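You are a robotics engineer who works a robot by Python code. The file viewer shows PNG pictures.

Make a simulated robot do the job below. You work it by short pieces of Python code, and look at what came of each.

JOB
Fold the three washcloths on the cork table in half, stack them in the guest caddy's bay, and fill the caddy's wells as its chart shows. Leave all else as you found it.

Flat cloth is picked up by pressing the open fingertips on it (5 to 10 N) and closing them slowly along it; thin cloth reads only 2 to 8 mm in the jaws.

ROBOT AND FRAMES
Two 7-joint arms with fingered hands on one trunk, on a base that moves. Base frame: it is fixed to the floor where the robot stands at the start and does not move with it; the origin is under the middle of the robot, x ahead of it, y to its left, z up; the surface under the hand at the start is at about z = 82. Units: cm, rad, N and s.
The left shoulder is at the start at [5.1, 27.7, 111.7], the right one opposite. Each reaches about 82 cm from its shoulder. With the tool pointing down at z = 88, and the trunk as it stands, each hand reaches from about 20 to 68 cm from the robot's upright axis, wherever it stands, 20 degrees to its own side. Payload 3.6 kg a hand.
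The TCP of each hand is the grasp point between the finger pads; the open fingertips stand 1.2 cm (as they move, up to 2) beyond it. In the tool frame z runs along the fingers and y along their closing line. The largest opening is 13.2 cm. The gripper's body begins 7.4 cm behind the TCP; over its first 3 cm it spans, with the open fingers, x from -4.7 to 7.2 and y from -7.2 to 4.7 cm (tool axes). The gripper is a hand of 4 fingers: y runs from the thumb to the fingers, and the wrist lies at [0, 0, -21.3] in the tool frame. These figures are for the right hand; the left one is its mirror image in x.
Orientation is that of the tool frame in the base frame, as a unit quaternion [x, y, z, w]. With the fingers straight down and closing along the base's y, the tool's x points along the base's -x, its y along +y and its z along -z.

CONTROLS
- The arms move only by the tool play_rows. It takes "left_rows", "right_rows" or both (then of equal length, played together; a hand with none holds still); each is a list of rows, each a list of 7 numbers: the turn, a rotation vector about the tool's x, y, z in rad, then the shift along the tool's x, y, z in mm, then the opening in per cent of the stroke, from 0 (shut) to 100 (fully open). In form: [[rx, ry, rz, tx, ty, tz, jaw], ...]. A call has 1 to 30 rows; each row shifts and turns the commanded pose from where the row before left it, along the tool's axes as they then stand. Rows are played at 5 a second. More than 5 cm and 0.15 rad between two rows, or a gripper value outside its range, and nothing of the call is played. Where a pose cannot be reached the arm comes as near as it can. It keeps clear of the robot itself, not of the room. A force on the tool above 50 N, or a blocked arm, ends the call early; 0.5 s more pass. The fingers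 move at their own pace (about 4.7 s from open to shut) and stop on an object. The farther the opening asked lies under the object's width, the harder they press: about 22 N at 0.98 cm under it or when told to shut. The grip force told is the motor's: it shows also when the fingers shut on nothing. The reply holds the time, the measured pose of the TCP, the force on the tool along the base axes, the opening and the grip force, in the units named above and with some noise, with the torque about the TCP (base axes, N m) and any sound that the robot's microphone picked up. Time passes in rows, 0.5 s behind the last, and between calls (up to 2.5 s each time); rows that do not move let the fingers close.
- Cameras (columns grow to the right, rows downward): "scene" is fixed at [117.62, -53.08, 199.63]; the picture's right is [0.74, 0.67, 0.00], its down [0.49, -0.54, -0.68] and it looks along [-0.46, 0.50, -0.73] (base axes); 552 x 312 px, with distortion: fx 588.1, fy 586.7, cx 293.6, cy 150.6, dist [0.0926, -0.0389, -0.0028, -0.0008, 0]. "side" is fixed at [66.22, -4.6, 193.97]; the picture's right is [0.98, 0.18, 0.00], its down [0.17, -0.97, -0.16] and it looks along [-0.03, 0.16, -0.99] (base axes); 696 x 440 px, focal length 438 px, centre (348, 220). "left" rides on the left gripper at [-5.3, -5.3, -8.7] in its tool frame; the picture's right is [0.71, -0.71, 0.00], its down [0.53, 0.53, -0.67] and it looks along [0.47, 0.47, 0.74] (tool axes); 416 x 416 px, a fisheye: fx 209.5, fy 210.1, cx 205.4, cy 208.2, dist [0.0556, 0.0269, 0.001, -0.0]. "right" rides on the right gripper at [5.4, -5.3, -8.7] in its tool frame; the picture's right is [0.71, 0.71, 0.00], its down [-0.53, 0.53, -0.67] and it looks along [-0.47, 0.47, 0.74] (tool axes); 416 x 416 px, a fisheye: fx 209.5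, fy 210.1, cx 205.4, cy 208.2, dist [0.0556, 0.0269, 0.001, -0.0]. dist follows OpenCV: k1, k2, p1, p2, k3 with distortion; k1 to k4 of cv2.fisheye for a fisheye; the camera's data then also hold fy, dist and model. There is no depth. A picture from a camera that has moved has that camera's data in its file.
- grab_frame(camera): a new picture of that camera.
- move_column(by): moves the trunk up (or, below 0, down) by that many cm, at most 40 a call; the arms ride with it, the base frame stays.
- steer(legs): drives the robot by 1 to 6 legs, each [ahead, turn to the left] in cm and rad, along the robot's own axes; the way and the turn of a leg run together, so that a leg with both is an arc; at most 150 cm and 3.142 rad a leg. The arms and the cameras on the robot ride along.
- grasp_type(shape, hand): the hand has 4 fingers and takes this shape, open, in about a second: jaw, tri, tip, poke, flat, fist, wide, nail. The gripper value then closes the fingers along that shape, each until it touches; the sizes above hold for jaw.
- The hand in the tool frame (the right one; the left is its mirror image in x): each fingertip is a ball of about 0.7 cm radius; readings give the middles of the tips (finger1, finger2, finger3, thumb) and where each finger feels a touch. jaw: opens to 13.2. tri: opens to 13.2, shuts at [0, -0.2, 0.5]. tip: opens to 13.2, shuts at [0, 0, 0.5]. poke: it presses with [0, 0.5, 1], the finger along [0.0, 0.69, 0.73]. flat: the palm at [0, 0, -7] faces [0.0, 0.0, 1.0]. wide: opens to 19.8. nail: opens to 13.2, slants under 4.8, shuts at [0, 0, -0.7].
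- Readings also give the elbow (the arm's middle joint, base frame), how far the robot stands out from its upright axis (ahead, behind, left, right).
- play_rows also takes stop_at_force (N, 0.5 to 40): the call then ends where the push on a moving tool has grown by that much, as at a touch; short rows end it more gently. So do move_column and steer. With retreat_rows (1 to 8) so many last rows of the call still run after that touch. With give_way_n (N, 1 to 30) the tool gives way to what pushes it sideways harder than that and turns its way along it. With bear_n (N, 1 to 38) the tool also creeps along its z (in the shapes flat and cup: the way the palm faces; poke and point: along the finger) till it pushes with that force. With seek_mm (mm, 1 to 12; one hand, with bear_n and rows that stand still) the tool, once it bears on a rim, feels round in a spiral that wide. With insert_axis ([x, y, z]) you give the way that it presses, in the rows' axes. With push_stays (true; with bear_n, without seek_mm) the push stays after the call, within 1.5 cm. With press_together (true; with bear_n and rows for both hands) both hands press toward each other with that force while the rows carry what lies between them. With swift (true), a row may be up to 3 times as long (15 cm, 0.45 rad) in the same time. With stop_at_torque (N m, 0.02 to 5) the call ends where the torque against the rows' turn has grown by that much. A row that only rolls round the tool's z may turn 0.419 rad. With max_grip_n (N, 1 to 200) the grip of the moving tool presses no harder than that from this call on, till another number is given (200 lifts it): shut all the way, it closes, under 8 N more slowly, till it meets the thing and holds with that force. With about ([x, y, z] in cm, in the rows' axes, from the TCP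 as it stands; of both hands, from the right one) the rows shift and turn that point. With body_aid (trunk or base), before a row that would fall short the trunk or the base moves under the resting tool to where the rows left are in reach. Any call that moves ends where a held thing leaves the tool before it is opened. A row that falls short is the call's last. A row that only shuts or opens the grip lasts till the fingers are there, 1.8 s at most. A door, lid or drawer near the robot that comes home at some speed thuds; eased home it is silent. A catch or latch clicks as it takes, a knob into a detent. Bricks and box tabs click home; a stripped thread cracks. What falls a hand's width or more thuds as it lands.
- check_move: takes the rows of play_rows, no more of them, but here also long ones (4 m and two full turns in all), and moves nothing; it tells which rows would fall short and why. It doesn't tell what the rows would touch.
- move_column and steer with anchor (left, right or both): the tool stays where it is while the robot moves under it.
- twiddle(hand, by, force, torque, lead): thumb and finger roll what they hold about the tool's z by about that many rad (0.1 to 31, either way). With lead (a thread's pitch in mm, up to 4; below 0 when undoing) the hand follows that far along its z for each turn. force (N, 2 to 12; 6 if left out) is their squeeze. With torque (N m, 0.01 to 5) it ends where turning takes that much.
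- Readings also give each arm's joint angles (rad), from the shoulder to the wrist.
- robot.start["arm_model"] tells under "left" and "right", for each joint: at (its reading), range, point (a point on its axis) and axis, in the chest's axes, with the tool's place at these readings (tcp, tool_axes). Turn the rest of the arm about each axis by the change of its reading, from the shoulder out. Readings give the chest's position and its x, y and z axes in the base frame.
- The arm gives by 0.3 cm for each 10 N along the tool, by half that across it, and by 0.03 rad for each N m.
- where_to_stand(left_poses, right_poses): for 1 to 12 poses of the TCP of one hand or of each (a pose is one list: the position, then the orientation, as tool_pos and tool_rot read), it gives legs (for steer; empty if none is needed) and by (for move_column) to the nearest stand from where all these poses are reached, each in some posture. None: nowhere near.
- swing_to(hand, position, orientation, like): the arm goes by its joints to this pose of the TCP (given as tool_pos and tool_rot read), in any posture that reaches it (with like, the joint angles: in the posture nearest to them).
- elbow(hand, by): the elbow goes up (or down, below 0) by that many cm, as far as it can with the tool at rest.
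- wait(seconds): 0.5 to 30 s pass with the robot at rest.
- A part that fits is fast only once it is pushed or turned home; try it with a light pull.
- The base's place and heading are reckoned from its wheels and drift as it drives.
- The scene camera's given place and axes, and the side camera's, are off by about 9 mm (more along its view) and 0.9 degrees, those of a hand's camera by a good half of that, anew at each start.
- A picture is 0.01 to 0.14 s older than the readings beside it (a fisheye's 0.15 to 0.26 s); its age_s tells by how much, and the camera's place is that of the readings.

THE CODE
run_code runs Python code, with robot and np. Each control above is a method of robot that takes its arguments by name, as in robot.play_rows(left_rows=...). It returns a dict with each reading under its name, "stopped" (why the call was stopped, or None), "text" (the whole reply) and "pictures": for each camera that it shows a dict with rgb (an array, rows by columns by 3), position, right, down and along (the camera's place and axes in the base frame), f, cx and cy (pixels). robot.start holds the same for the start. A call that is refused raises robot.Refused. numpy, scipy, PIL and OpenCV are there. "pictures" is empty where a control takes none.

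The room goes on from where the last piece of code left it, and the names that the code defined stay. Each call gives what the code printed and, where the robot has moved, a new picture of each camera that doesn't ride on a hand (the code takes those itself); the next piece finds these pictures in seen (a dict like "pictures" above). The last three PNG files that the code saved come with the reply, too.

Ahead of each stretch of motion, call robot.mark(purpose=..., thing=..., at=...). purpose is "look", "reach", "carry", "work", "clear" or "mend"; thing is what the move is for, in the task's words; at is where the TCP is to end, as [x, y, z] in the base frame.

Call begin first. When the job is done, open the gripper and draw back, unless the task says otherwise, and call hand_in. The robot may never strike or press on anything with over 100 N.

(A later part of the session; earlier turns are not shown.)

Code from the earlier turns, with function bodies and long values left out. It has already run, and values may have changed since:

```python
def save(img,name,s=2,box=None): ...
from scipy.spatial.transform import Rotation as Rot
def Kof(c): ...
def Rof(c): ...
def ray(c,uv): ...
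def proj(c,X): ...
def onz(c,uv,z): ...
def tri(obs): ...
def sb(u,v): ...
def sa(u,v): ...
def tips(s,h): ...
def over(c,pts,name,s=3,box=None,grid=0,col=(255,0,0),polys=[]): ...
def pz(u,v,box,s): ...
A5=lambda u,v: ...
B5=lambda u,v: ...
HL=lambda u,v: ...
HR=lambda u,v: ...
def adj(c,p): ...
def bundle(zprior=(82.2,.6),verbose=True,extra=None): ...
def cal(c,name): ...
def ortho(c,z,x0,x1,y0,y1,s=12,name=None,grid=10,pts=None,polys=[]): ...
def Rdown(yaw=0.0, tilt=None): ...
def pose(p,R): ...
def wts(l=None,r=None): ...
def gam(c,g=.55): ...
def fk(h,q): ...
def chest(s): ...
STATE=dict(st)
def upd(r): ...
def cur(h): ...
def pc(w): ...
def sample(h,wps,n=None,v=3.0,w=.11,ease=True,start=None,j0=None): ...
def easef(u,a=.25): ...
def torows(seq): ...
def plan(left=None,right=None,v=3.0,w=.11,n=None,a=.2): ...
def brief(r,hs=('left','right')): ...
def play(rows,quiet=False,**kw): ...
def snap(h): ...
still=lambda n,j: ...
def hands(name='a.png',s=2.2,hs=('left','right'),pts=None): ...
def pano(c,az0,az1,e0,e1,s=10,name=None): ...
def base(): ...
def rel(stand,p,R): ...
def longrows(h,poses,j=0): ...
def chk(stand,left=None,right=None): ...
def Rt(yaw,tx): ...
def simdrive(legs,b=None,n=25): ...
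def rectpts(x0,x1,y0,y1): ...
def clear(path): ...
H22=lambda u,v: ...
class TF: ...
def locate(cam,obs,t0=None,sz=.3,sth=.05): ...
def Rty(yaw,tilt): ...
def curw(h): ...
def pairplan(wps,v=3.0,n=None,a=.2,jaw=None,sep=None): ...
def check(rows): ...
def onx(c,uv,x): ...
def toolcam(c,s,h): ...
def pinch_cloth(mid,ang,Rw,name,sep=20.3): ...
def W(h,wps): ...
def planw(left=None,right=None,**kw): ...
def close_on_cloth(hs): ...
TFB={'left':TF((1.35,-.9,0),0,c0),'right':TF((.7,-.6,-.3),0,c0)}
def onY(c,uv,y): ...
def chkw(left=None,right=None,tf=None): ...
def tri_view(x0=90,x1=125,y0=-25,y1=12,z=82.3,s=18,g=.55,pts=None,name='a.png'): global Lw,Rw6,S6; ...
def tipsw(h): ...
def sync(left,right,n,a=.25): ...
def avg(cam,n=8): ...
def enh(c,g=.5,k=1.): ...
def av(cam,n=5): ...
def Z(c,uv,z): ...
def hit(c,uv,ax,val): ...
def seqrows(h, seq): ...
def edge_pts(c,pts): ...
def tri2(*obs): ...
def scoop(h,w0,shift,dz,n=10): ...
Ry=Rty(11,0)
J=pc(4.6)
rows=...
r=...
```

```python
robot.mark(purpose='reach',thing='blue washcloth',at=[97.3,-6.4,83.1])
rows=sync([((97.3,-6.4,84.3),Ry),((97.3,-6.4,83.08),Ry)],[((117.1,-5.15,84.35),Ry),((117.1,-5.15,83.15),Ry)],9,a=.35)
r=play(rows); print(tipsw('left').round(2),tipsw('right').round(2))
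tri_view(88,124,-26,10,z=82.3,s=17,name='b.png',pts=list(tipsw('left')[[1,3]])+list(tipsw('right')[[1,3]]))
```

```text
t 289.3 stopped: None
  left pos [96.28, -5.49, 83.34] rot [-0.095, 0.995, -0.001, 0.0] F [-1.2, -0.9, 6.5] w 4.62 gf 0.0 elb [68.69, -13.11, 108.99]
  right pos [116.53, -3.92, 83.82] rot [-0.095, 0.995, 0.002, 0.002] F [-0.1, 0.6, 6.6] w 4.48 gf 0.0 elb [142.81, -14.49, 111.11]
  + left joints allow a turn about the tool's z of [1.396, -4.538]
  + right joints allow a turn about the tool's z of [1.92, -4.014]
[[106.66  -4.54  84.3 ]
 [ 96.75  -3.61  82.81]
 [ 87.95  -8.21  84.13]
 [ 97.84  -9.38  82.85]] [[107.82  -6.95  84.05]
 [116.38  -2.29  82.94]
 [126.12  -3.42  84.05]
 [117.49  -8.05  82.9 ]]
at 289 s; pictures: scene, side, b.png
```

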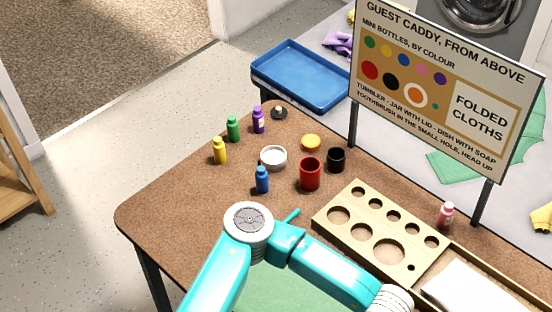

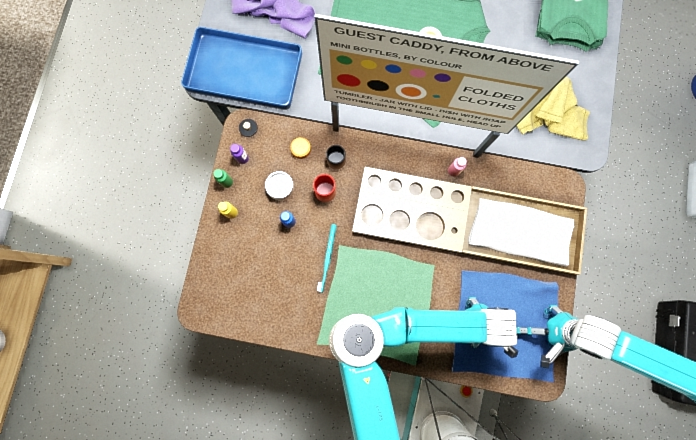

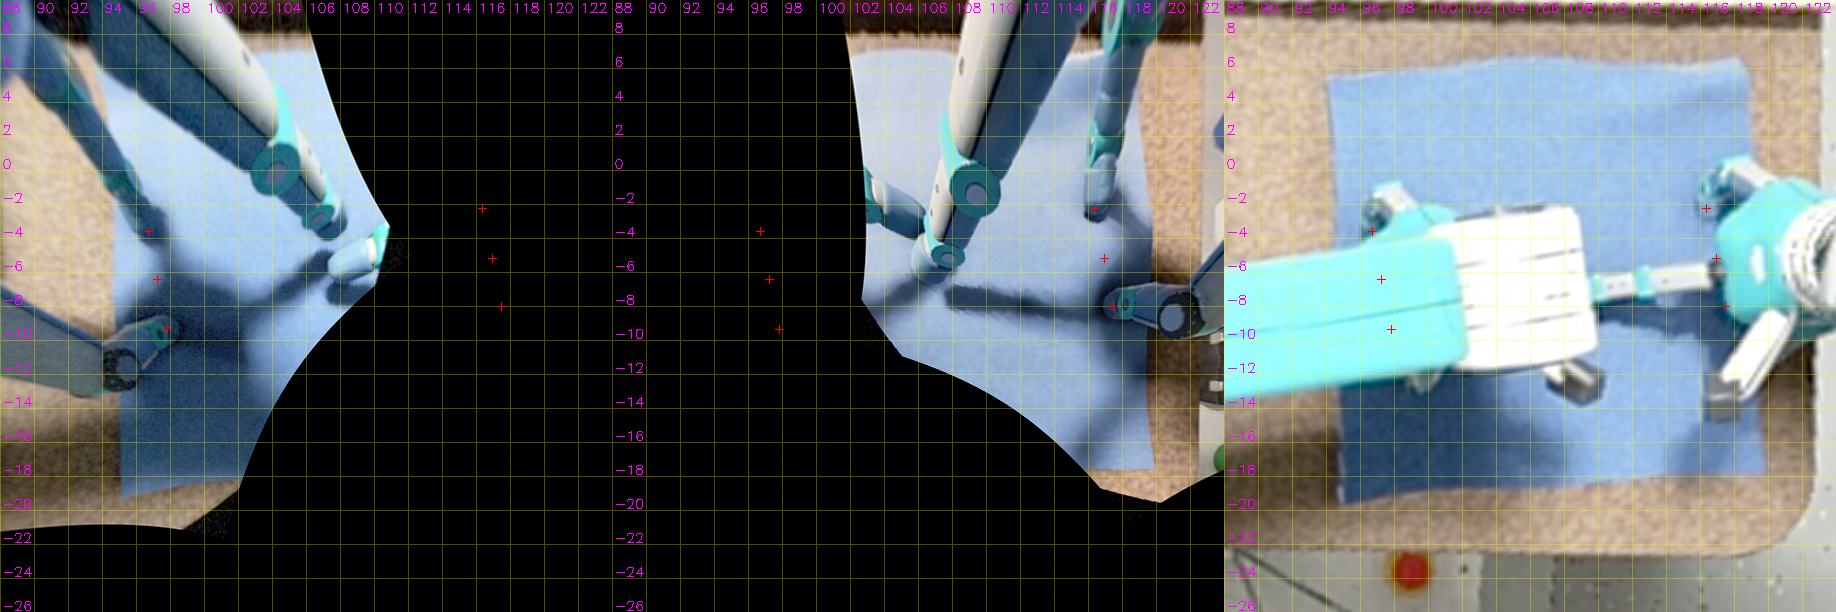

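```python
def gather(hs=('left','right')):
    todo=list(hs); extra={h:0 for h in hs}
    for k in range(4):
        sp={h:STATE[h+'_fingertips'][1][1]-STATE[h+'_fingertips'][3][1] for h in todo}
        n=max(2,int(np.ceil((max(sp.values())-1.6)/.36))); rows={}
        for h in todo:
            w0=sp[h]-1.4; sh=max(0,(sp[h]-1.6)/2)
            rr=[[0,0,0,0,float(sh*10/n),0,pc(w)] for w in np.linspace(w0,.2,n+1)[1:]]+still(3,0)
            rr[0]=list(rr[0]); rr[0][5]=extra[h]; rows[h+'_rows']=rr
        r=play(rows)
        if not r['stopped']: break
        for h in todo: extra[h]=float(np.clip((6.5-r[h+'_contact_force'][2])*.4,0,2.8))
        todo=[h for h in todo if r[h+'_gripper_force']<15]
        if not todo: break
    print([r[h+'_fingertips'] for h in hs]); return r
robot.mark(purpose='work',thing='blue washcloth',at=[96.9,-4.3,83.2])
r=gather()
ps=hands('a.png'); tri_view(88,124,-26,10,z=82.3,s=17,name='b.png')
```

```text
t 293.2 stopped: None
  left pos [95.94, -3.44, 83.19] rot [-0.095, 0.995, -0.001, 0.001] F [1.3, -0.9, 1.9] w 1.54 gf 21.9 elb [68.91, -13.0, 109.01]
  right pos [116.16, -1.81, 83.66] rot [-0.095, 0.995, -0.001, 0.0] F [-0.1, -1.6, 3.0] w 1.36 gf 22.0 elb [141.59, -14.3, 110.6]
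  + left_mean force [1.21, -1.07, 1.91]
  + right_mean force [-0.12, -1.69, 2.86]
  + left joints allow a turn about the tool's z of [1.396, -4.712]
  + right joints allow a turn about the tool's z of [1.92, -4.014]
[[[-7.58, -0.02, 0.34], [-0.02, 0.53, 0.01], [7.57, 0.03, 0.43], [0.06, -0.94, 0.21]], [[8.1, -0.01, 0.09], [0.06, 0.58, 0.27], [-8.5, 0.02, 0.03], [-0.02, -1.01, 0.33]]]
at 293 s; pictures: scene, side, a.png, b.png
```

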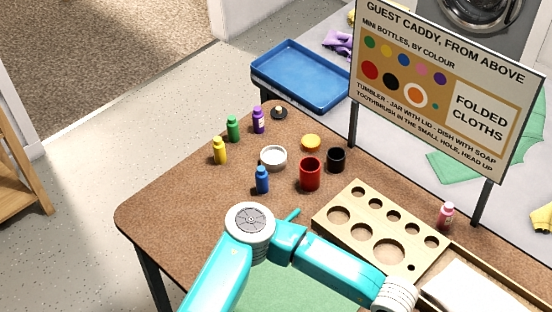

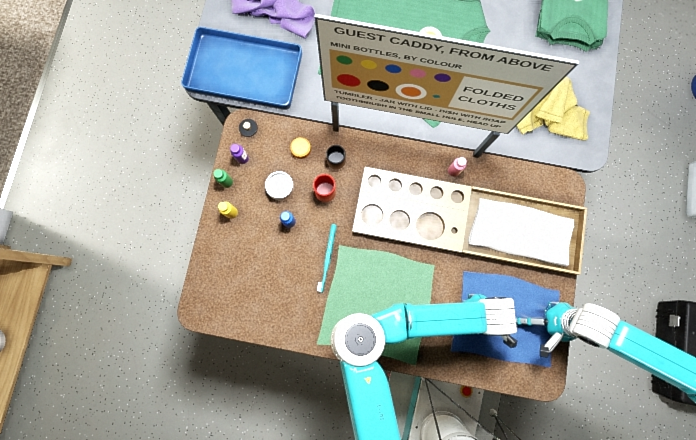

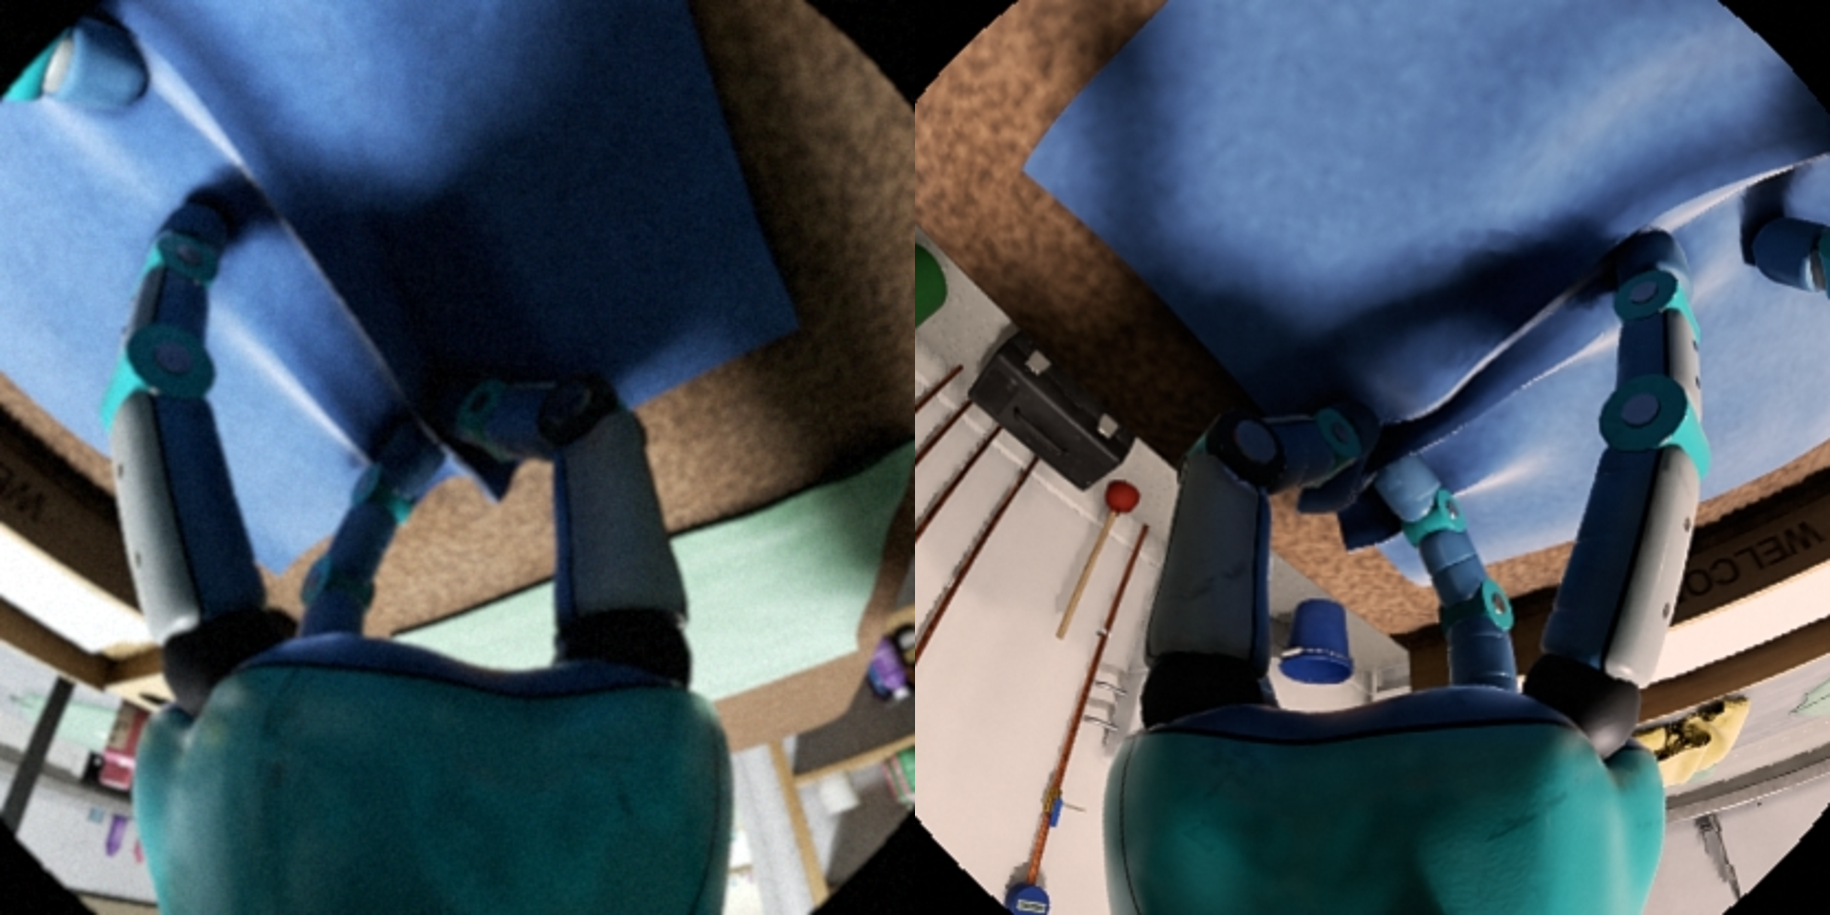

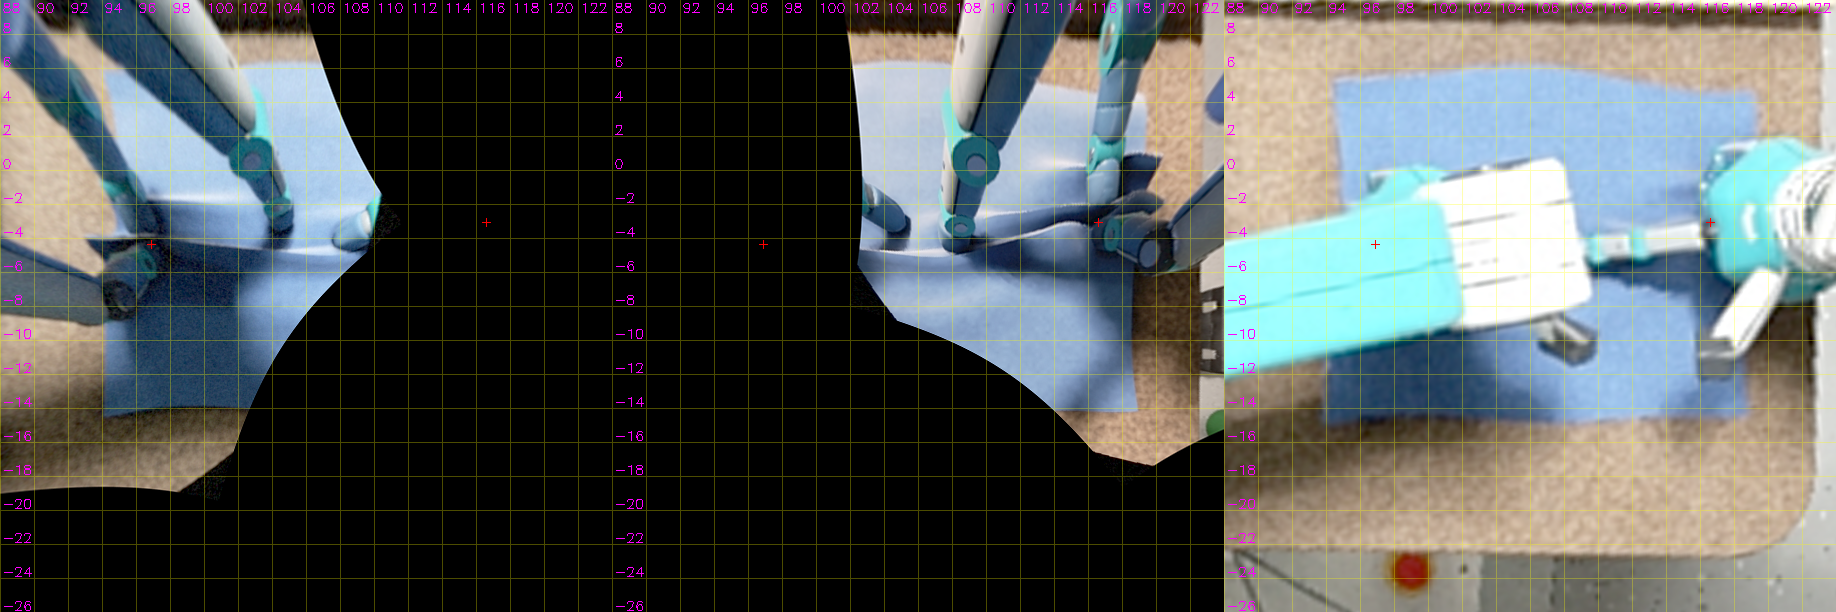

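```python
TFS=TFB
p=(curw('left')[0]+curw('right')[0])/2; print(p)
S13=cal(av('side',5),'side'); ortho(gam(S13,1.0),83.2,90,126,7,30,30,'c.png',2)
robot.mark(purpose='carry',thing='blue washcloth',at=[97.7,27.8,99.3])
rows=pairplan([((p[0],p[1],91),3,Rty(10,0),0),((107.3,-1.5,98),2,Rty(9,3),0),((107.5,10,100.5),.5,Rty(8,17),0),((107.6,21,100.3),-.6,Rty(7,36),0),((107.7,27.6,99.0),-.9,Rty(7,53),0)],n=28)
if check(rows): r=play(rows)
ps=hands('a.png')
```

```text
[107.07  -3.38  83.28]
['every row is in reach']
t 299.3 stopped: None
  left pos [96.53, 28.77, 98.87] rot [-0.054, 0.893, 0.445, -0.027] F [0.1, -0.2, 0.1] w 1.47 gf 21.7 elb [79.61, -10.09, 113.91]
  right pos [116.84, 28.1, 99.26] rot [-0.055, 0.892, 0.447, -0.027] F [-0.6, -0.1, 1.7] w 1.15 gf 22.2 elb [132.8, -14.41, 112.98]
  + left joints allow a turn about the tool's z of [1.222, -5.236]
  + right joints allow a turn about the tool's z of [2.269, -3.665]
at 300 s; pictures: scene, side, c.png, a.png
```

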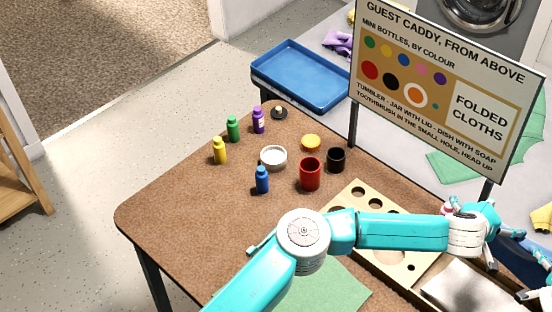

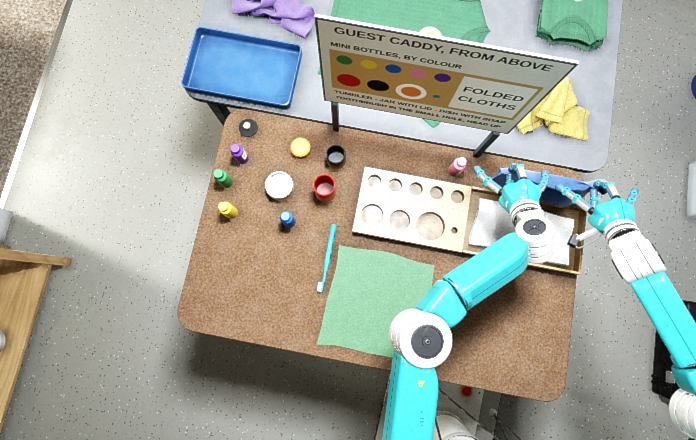

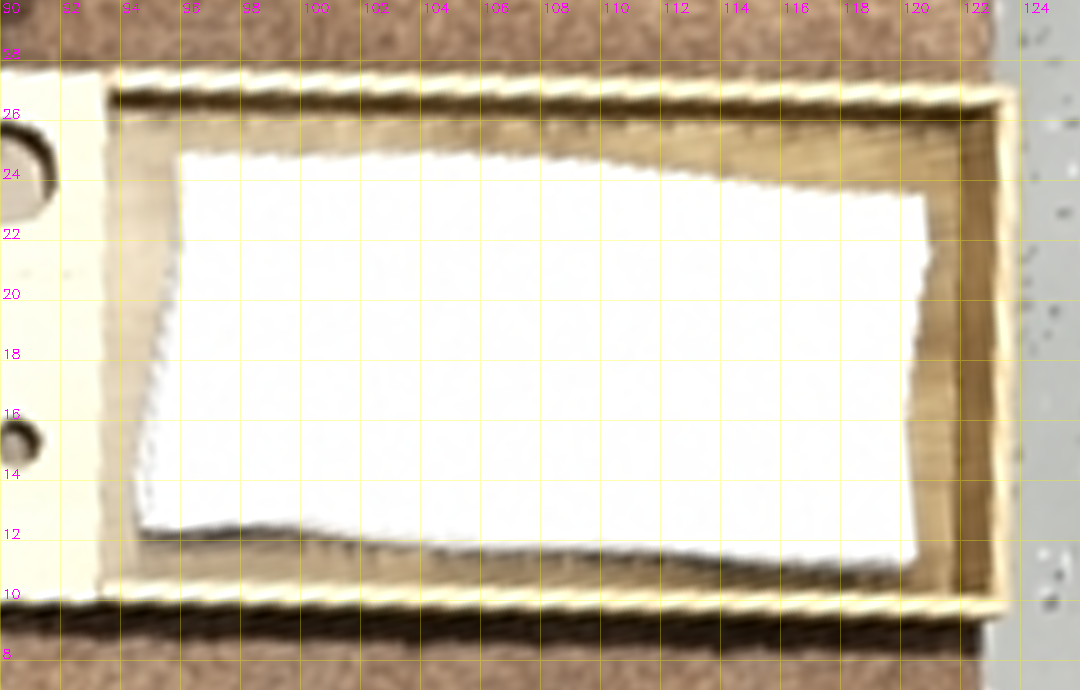

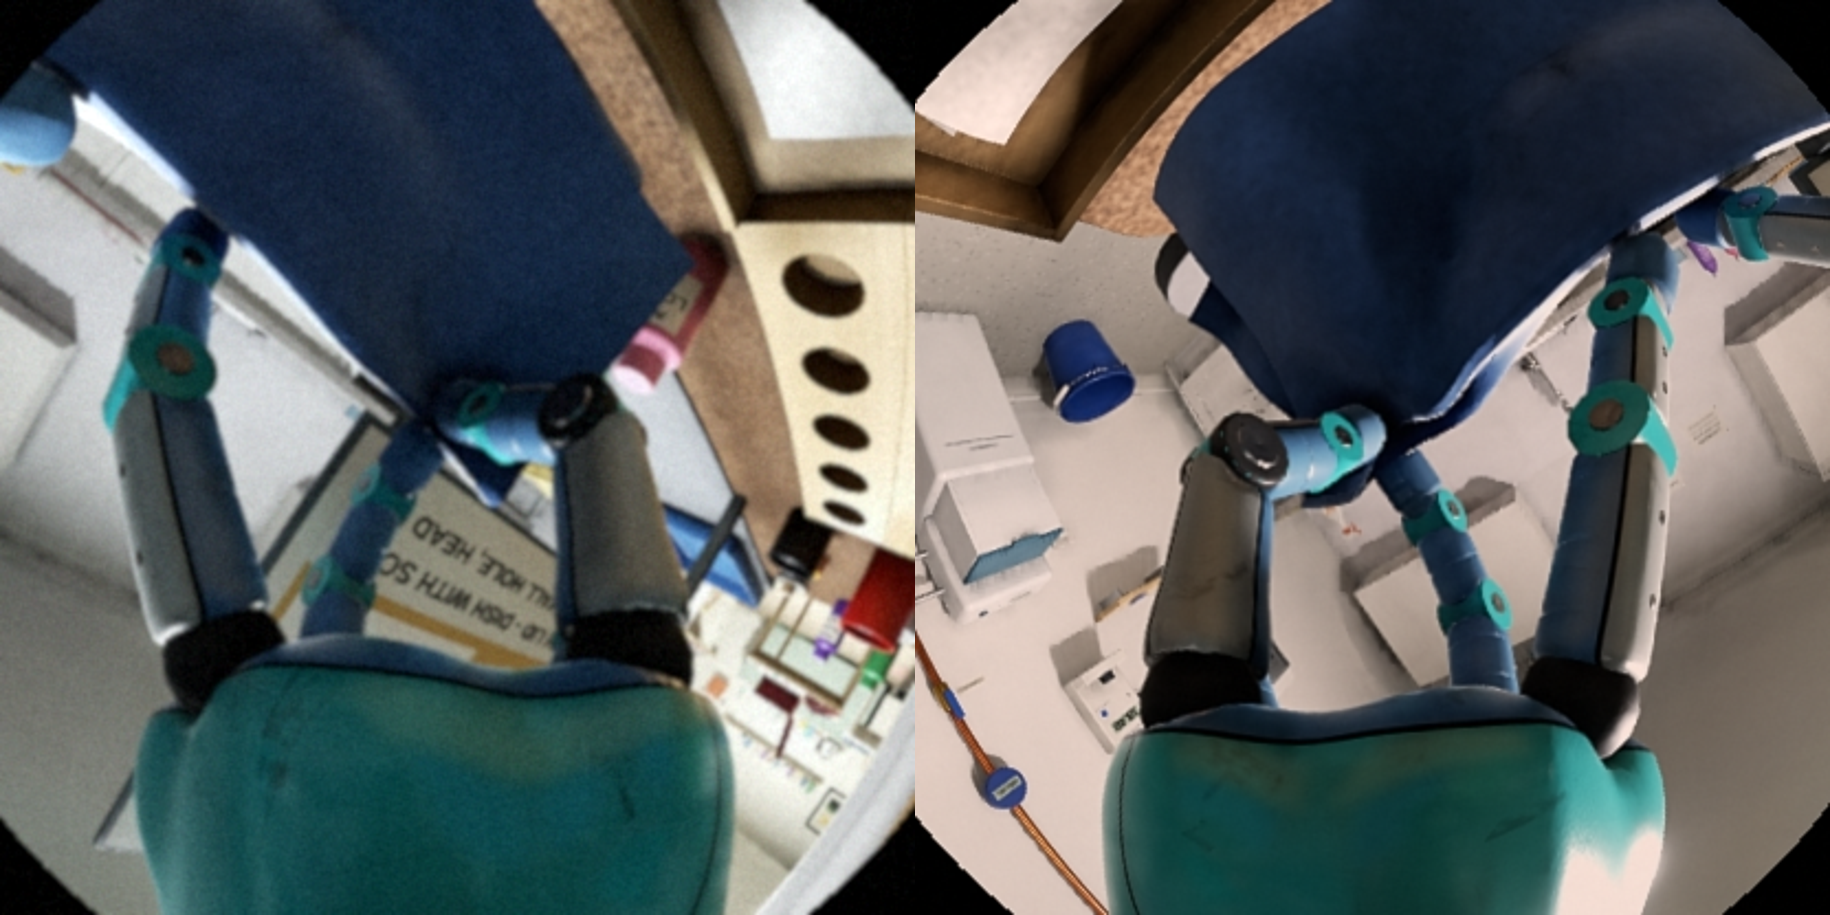

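```python
L14=TFS['left'].cam(cal(av('left',6),'left')); R14=TFS['right'].cam(cal(av('right',6),'right')); S14=cal(av('side',6),'side')
over(gam(R14,.45),None,'a.png',4,(80,0,416,260),grid=10)
over(gam(S14,.6),None,'b.png',8,(470,150,640,240),grid=10)
print(L14['position'],R14['position'])
for y in(27.5,28.5,29.5,30.5): print(y,'L near',hit(L14,(314,120),1,y).round(1),'L far',hit(L14,(292,85),1,y).round(1),'R near',hit(R14,(109,90),1,y).round(1),'R kink',hit(R14,(125,146),1,y).round(1))
```

```text
[104.32  17.68  99.95] [113.22  15.94  99.53]
27.5 L near [93.3 27.5 87.8] L far [97.2 27.5 88.2] R near [118.8  27.5  87.2] R kink [120.1  27.5  91.9]
28.5 L near [92.2 28.5 86.5] L far [96.5 28.5 87. ] R near [119.3  28.5  86.1] R kink [120.6  28.5  91.2]
29.5 L near [91.1 29.5 85.3] L far [95.7 29.5 85.8] R near [119.7  29.5  85.1] R kink [121.2  29.5  90.5]
30.5 L near [89.9 30.5 84.1] L far [95.  30.5 84.6] R near [120.2  30.5  84. ] R kink [121.8  30.5  89.9]
at 300 s; pictures: a.png, b.png
```

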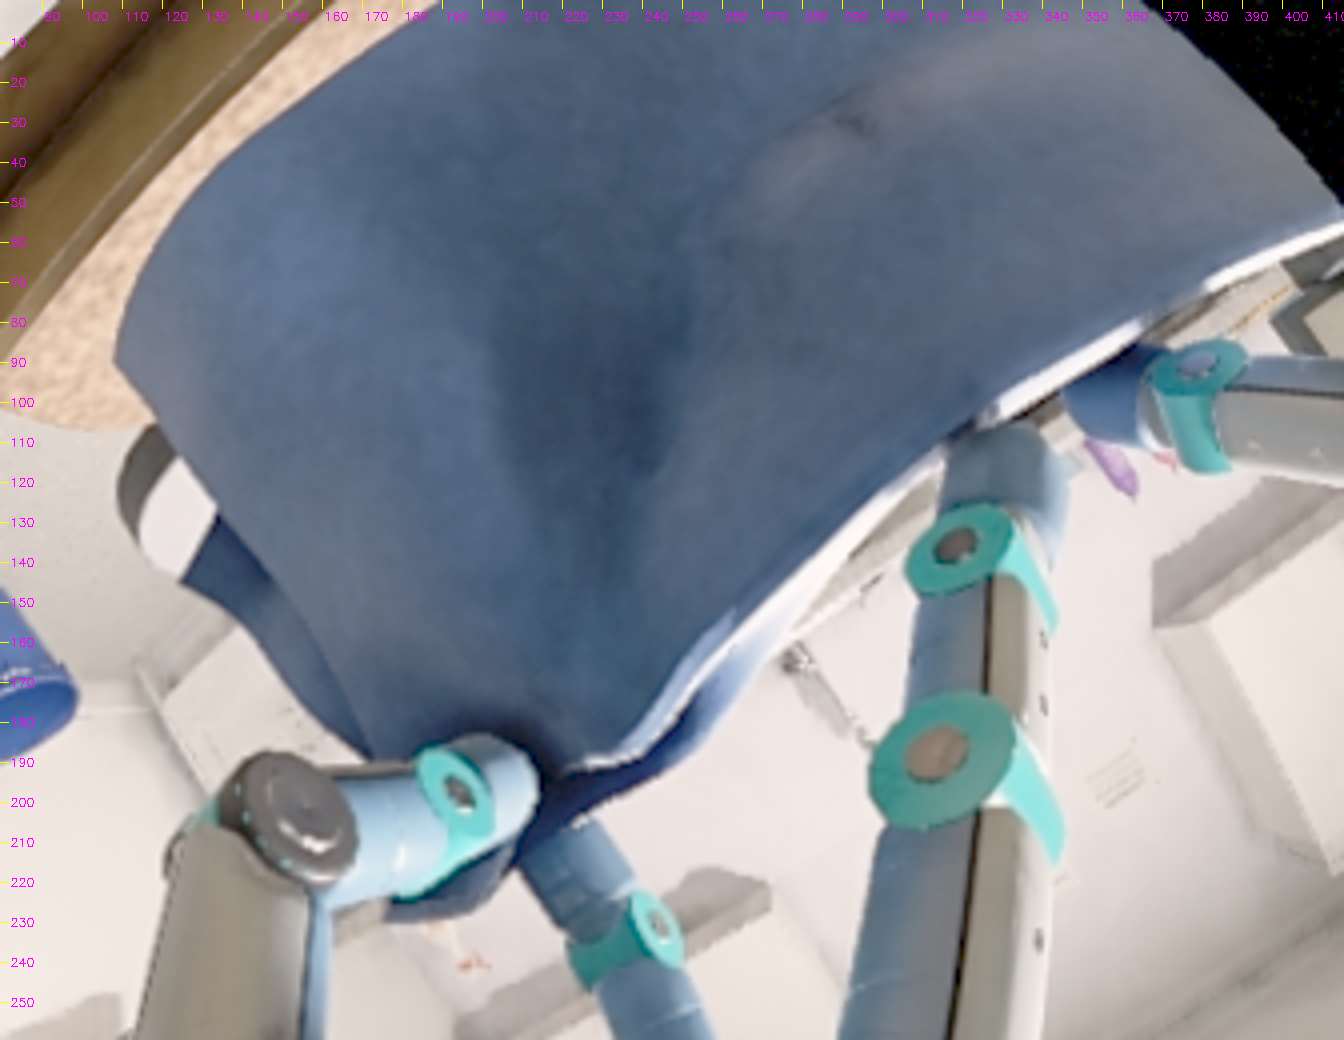

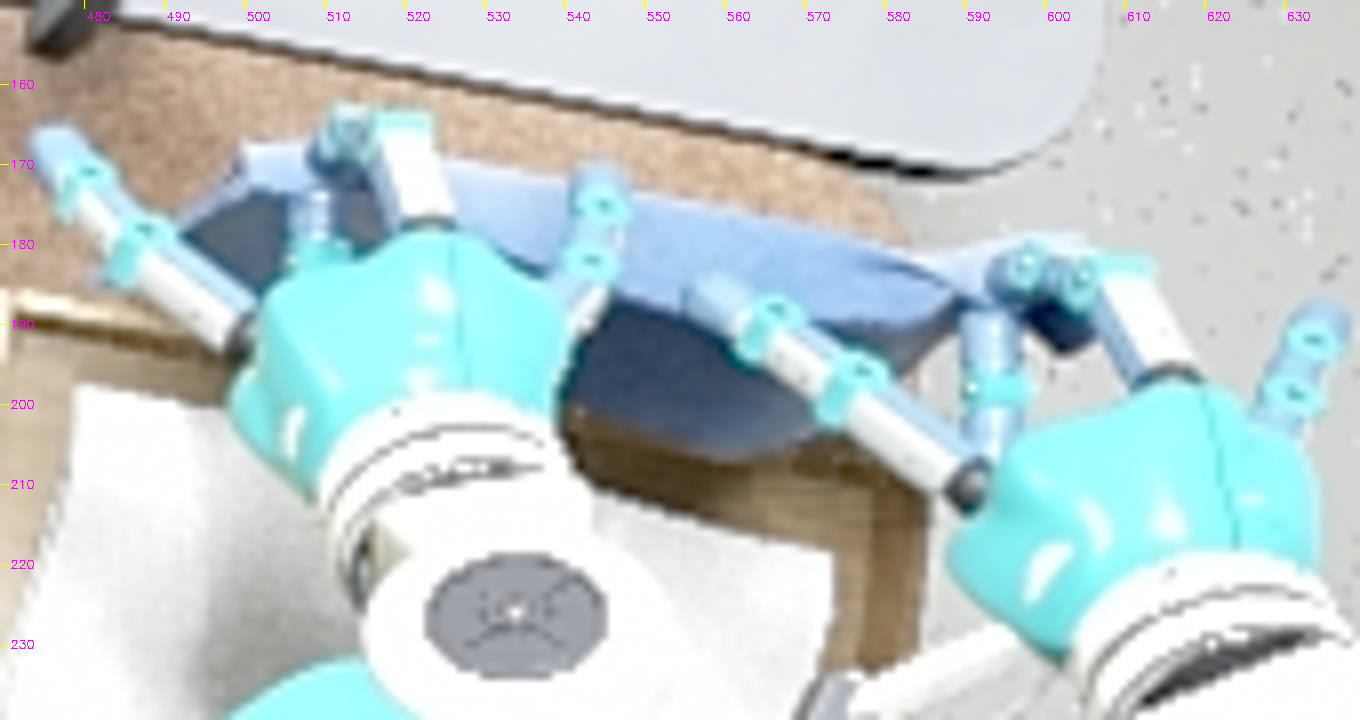

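```python
robot.mark(purpose='mend',thing='blue washcloth',at=[97,2,84.2])
def pp(yl,zl,yr,zr,yaw,t,xc=106.8,sep=19.7):
    dx=np.sqrt(sep**2-(yr-yl)**2-(zr-zl)**2)/2
    return ((xc-dx,yl,zl),Rty(yaw,t)),((xc+dx,yr,zr),Rty(yaw,t))
print(np.linalg.norm(curw('left')[0]-curw('right')[0]))
W_=[pp(19,99.2,18.7,98.3,7,33,107.3),pp(12.2,96.2,12,93.6,8,20),pp(8,94.3,9.2,91.8,11,18),pp(4.2,90.2,6.6,88.9,14,16),pp(2.3,86.3,5.1,85.8,15,14),pp(2.1,84.3,4.9,84.3,15,12)]
rows=sync([w[0] for w in W_],[w[1] for w in W_],24,a=.2)
if check(rows): r=play(rows)
ps=hands('a.png'); tri_view(88,126,-6,22,z=85.3,s=16,name='b.png')
```

```text
19.663687344951363
['every row is in reach']
t 305.7 stopped: None
  left pos [95.64, 2.97, 84.37] rot [-0.129, 0.986, 0.103, -0.016] F [-0.1, -0.3, 0.4] w 1.44 gf 22.4 elb [70.5, -12.18, 110.29]
  right pos [115.87, 5.38, 84.68] rot [-0.129, 0.986, 0.103, -0.012] F [-0.6, -0.7, 2.6] w 1.12 gf 21.6 elb [140.92, -14.21, 111.28]
  + left joints allow a turn about the tool's z of [1.396, -4.887]
  + right joints allow a turn about the tool's z of [2.094, -3.84]
at 306 s; pictures: scene, side, a.png, b.png
```

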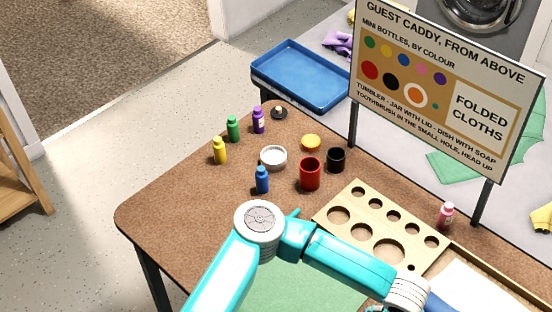

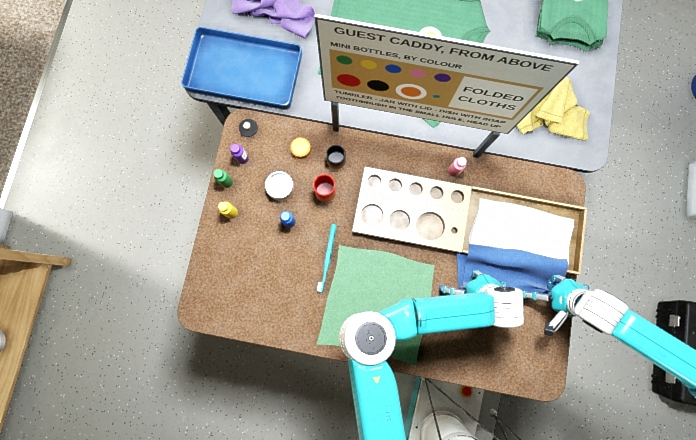

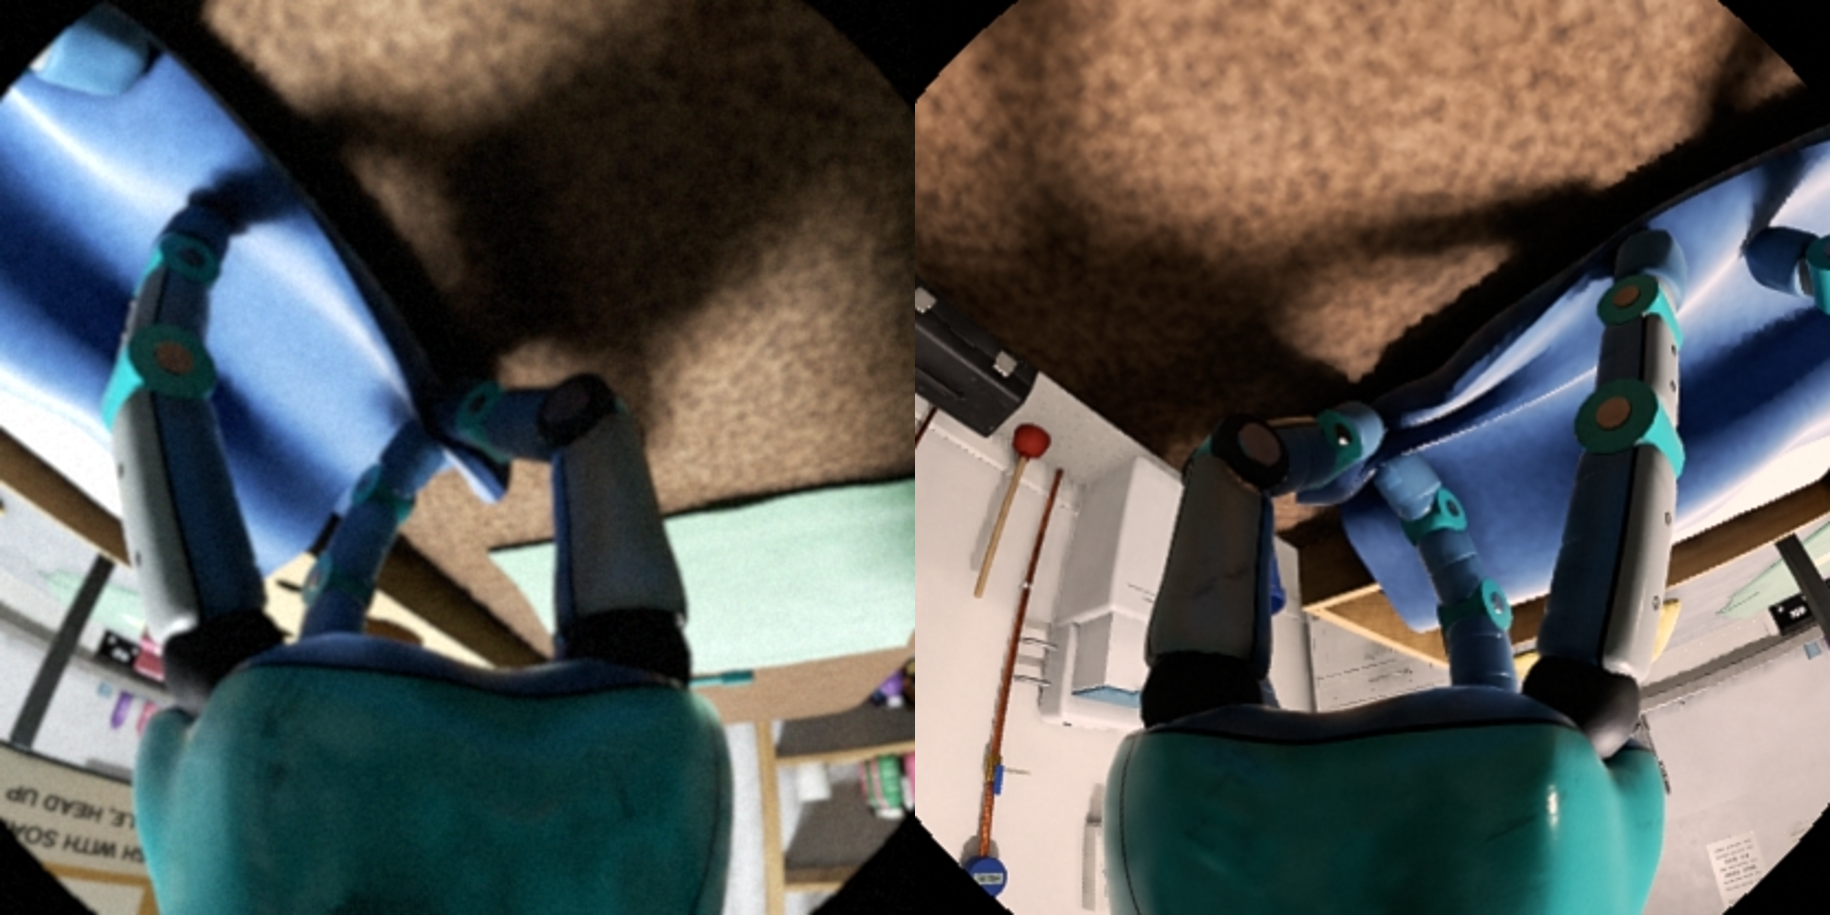

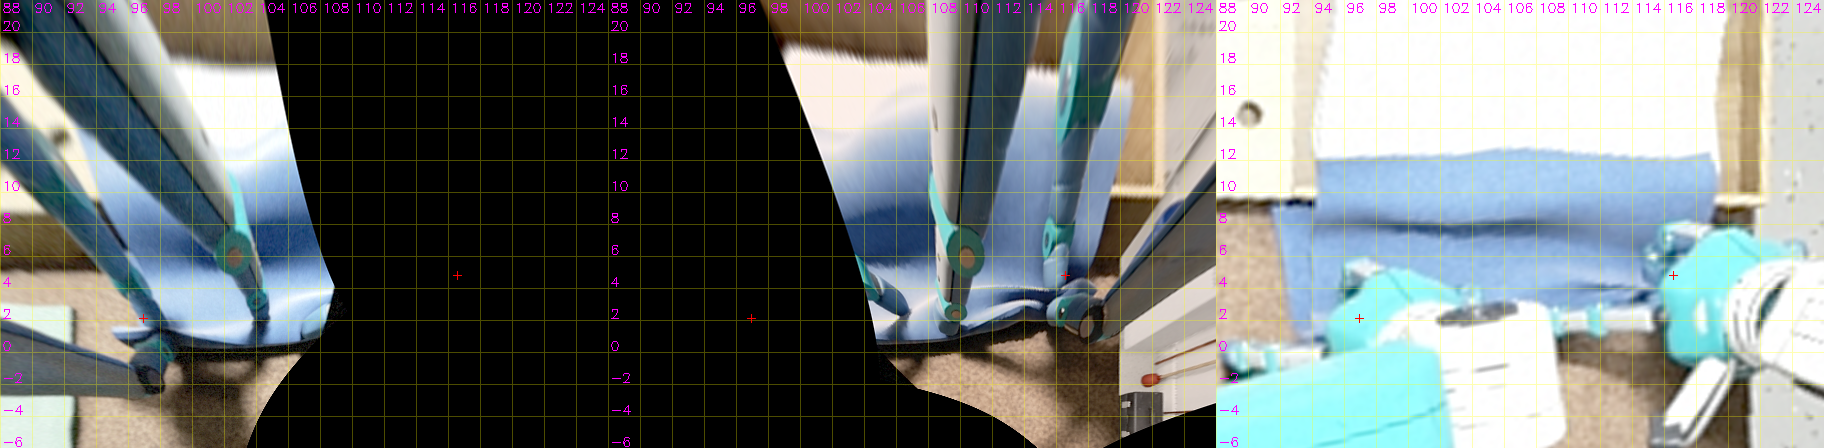

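```python
L15=TFS['left'].cam(cal(av('left',6),'left')); R15=TFS['right'].cam(cal(av('right',6),'right')); S15=cal(av('side',8),'side')
ortho(gam(S15,1.0),85.3,88,124,0,16,44,'a.png',1)
over(gam(R15,.5),None,'b.png',7,(160,200,340,320),grid=10)
C15=cal(av('scene',6),'scene'); over(C15,None,'c.png',8,(370,250,520,312),grid=10);
```

```text
at 306 s; pictures: a.png, b.png, c.png
```

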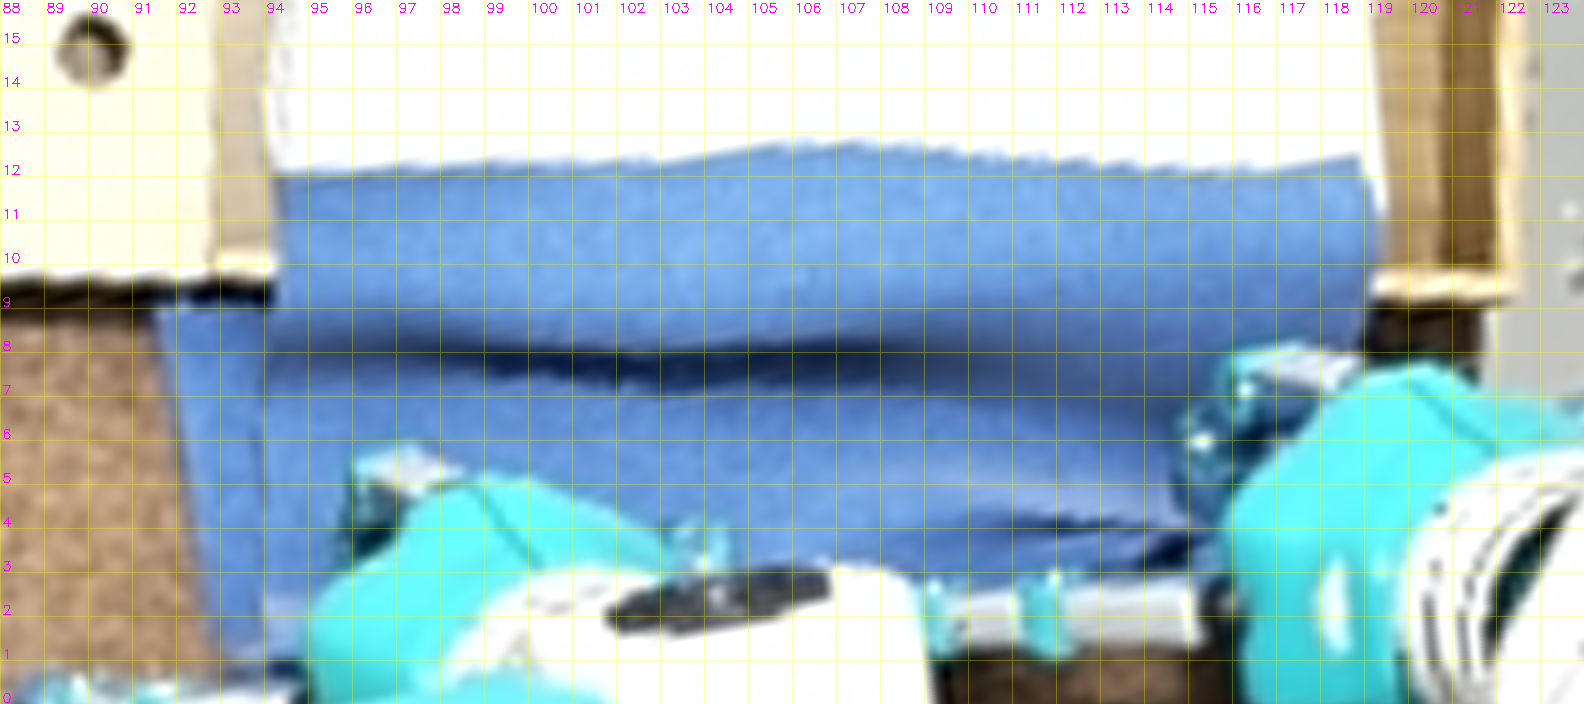

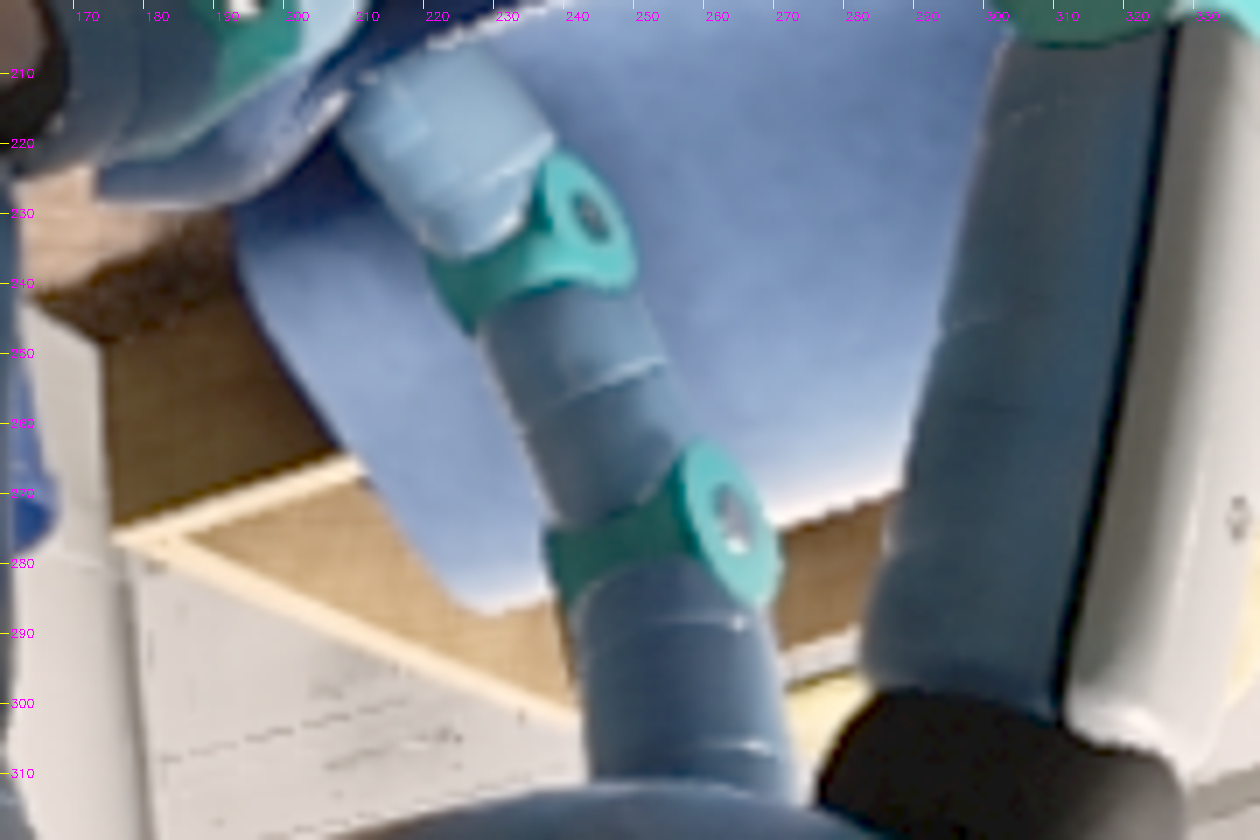

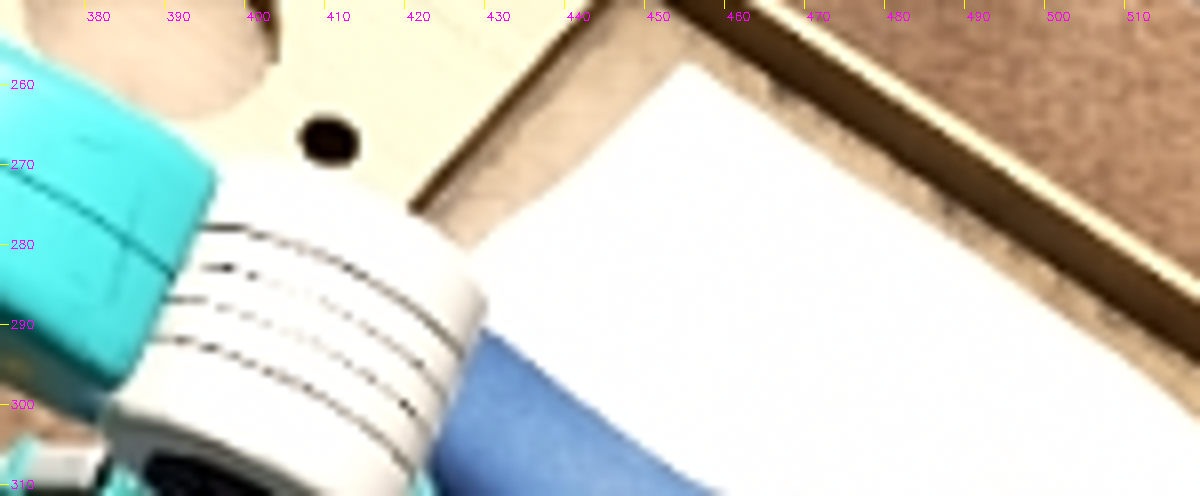

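```python
def Rtr(yaw,tilt,roll): return Rot.from_euler('z',np.radians(yaw))*Rot.from_euler('y',np.radians(roll))*Rot.from_euler('x',np.radians(tilt))*Rdown(0)
RL,RR=Rtr(13,8,-4),Rtr(13,8,4)
print(RL.apply([-9.5,0,-.7]),RR.apply([9.3,0,-.6]))
robot.mark(purpose='mend',thing='blue washcloth',at=[96.7,10.3,89])
r=play({'left_rows':[[0,0,0,0,0,0,pc(3.0)]],'right_rows':[[0,0,0,0,0,0,pc(3.0)]]},quiet=True); print(r['stopped'])
pl,pr=curw('left')[0],curw('right')[0]; J=pc(5)
rows=sync([((pl[0],pl[1]-.3,88),Rty(15,12),pc(3.7)),((96.8,6.5,90),RL,J),((96.8,10.3,89),RL,J)],[((pr[0],pr[1]-.3,88),Rty(15,12),pc(3.7)),((117.6,7.5,90),RR,J),((118.2,10.3,89),RR,J)],10)
if check(rows): r=play(rows)
L16=TFS['left'].cam(cal(av('left',5),'left')); R16_=TFS['right'].cam(cal(av('right',5),'right')); S16=cal(av('side',5),'side')
over(gam(L16,.5),tipsw('left'),'a.png',4,(20,20,330,290),grid=10)
over(gam(R16_,.5),tipsw('right'),'b.png',4,(100,40,410,290),grid=10);
```

```text
[9.21 2.03 1.35] [-8.98 -2.16  1.24]
None
['every row is in reach']
t 309.9 stopped: None
  left pos [95.48, 11.18, 88.97] rot [-0.117, 0.99, 0.074, 0.026] F [-0.1, -0.2, 0.3] w 4.79 gf 0.1 elb [72.99, -11.27, 111.59]
  right pos [117.47, 10.94, 89.35] rot [-0.112, 0.991, 0.064, -0.044] F [-0.1, 0.2, 0.6] w 4.83 gf 0.0 elb [137.99, -14.0, 112.0]
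  + left joints allow a turn about the tool's z of [1.047, -4.887]
  + right joints allow a turn about the tool's z of [2.443, -3.491]
at 310 s; pictures: scene, side, a.png, b.png
```

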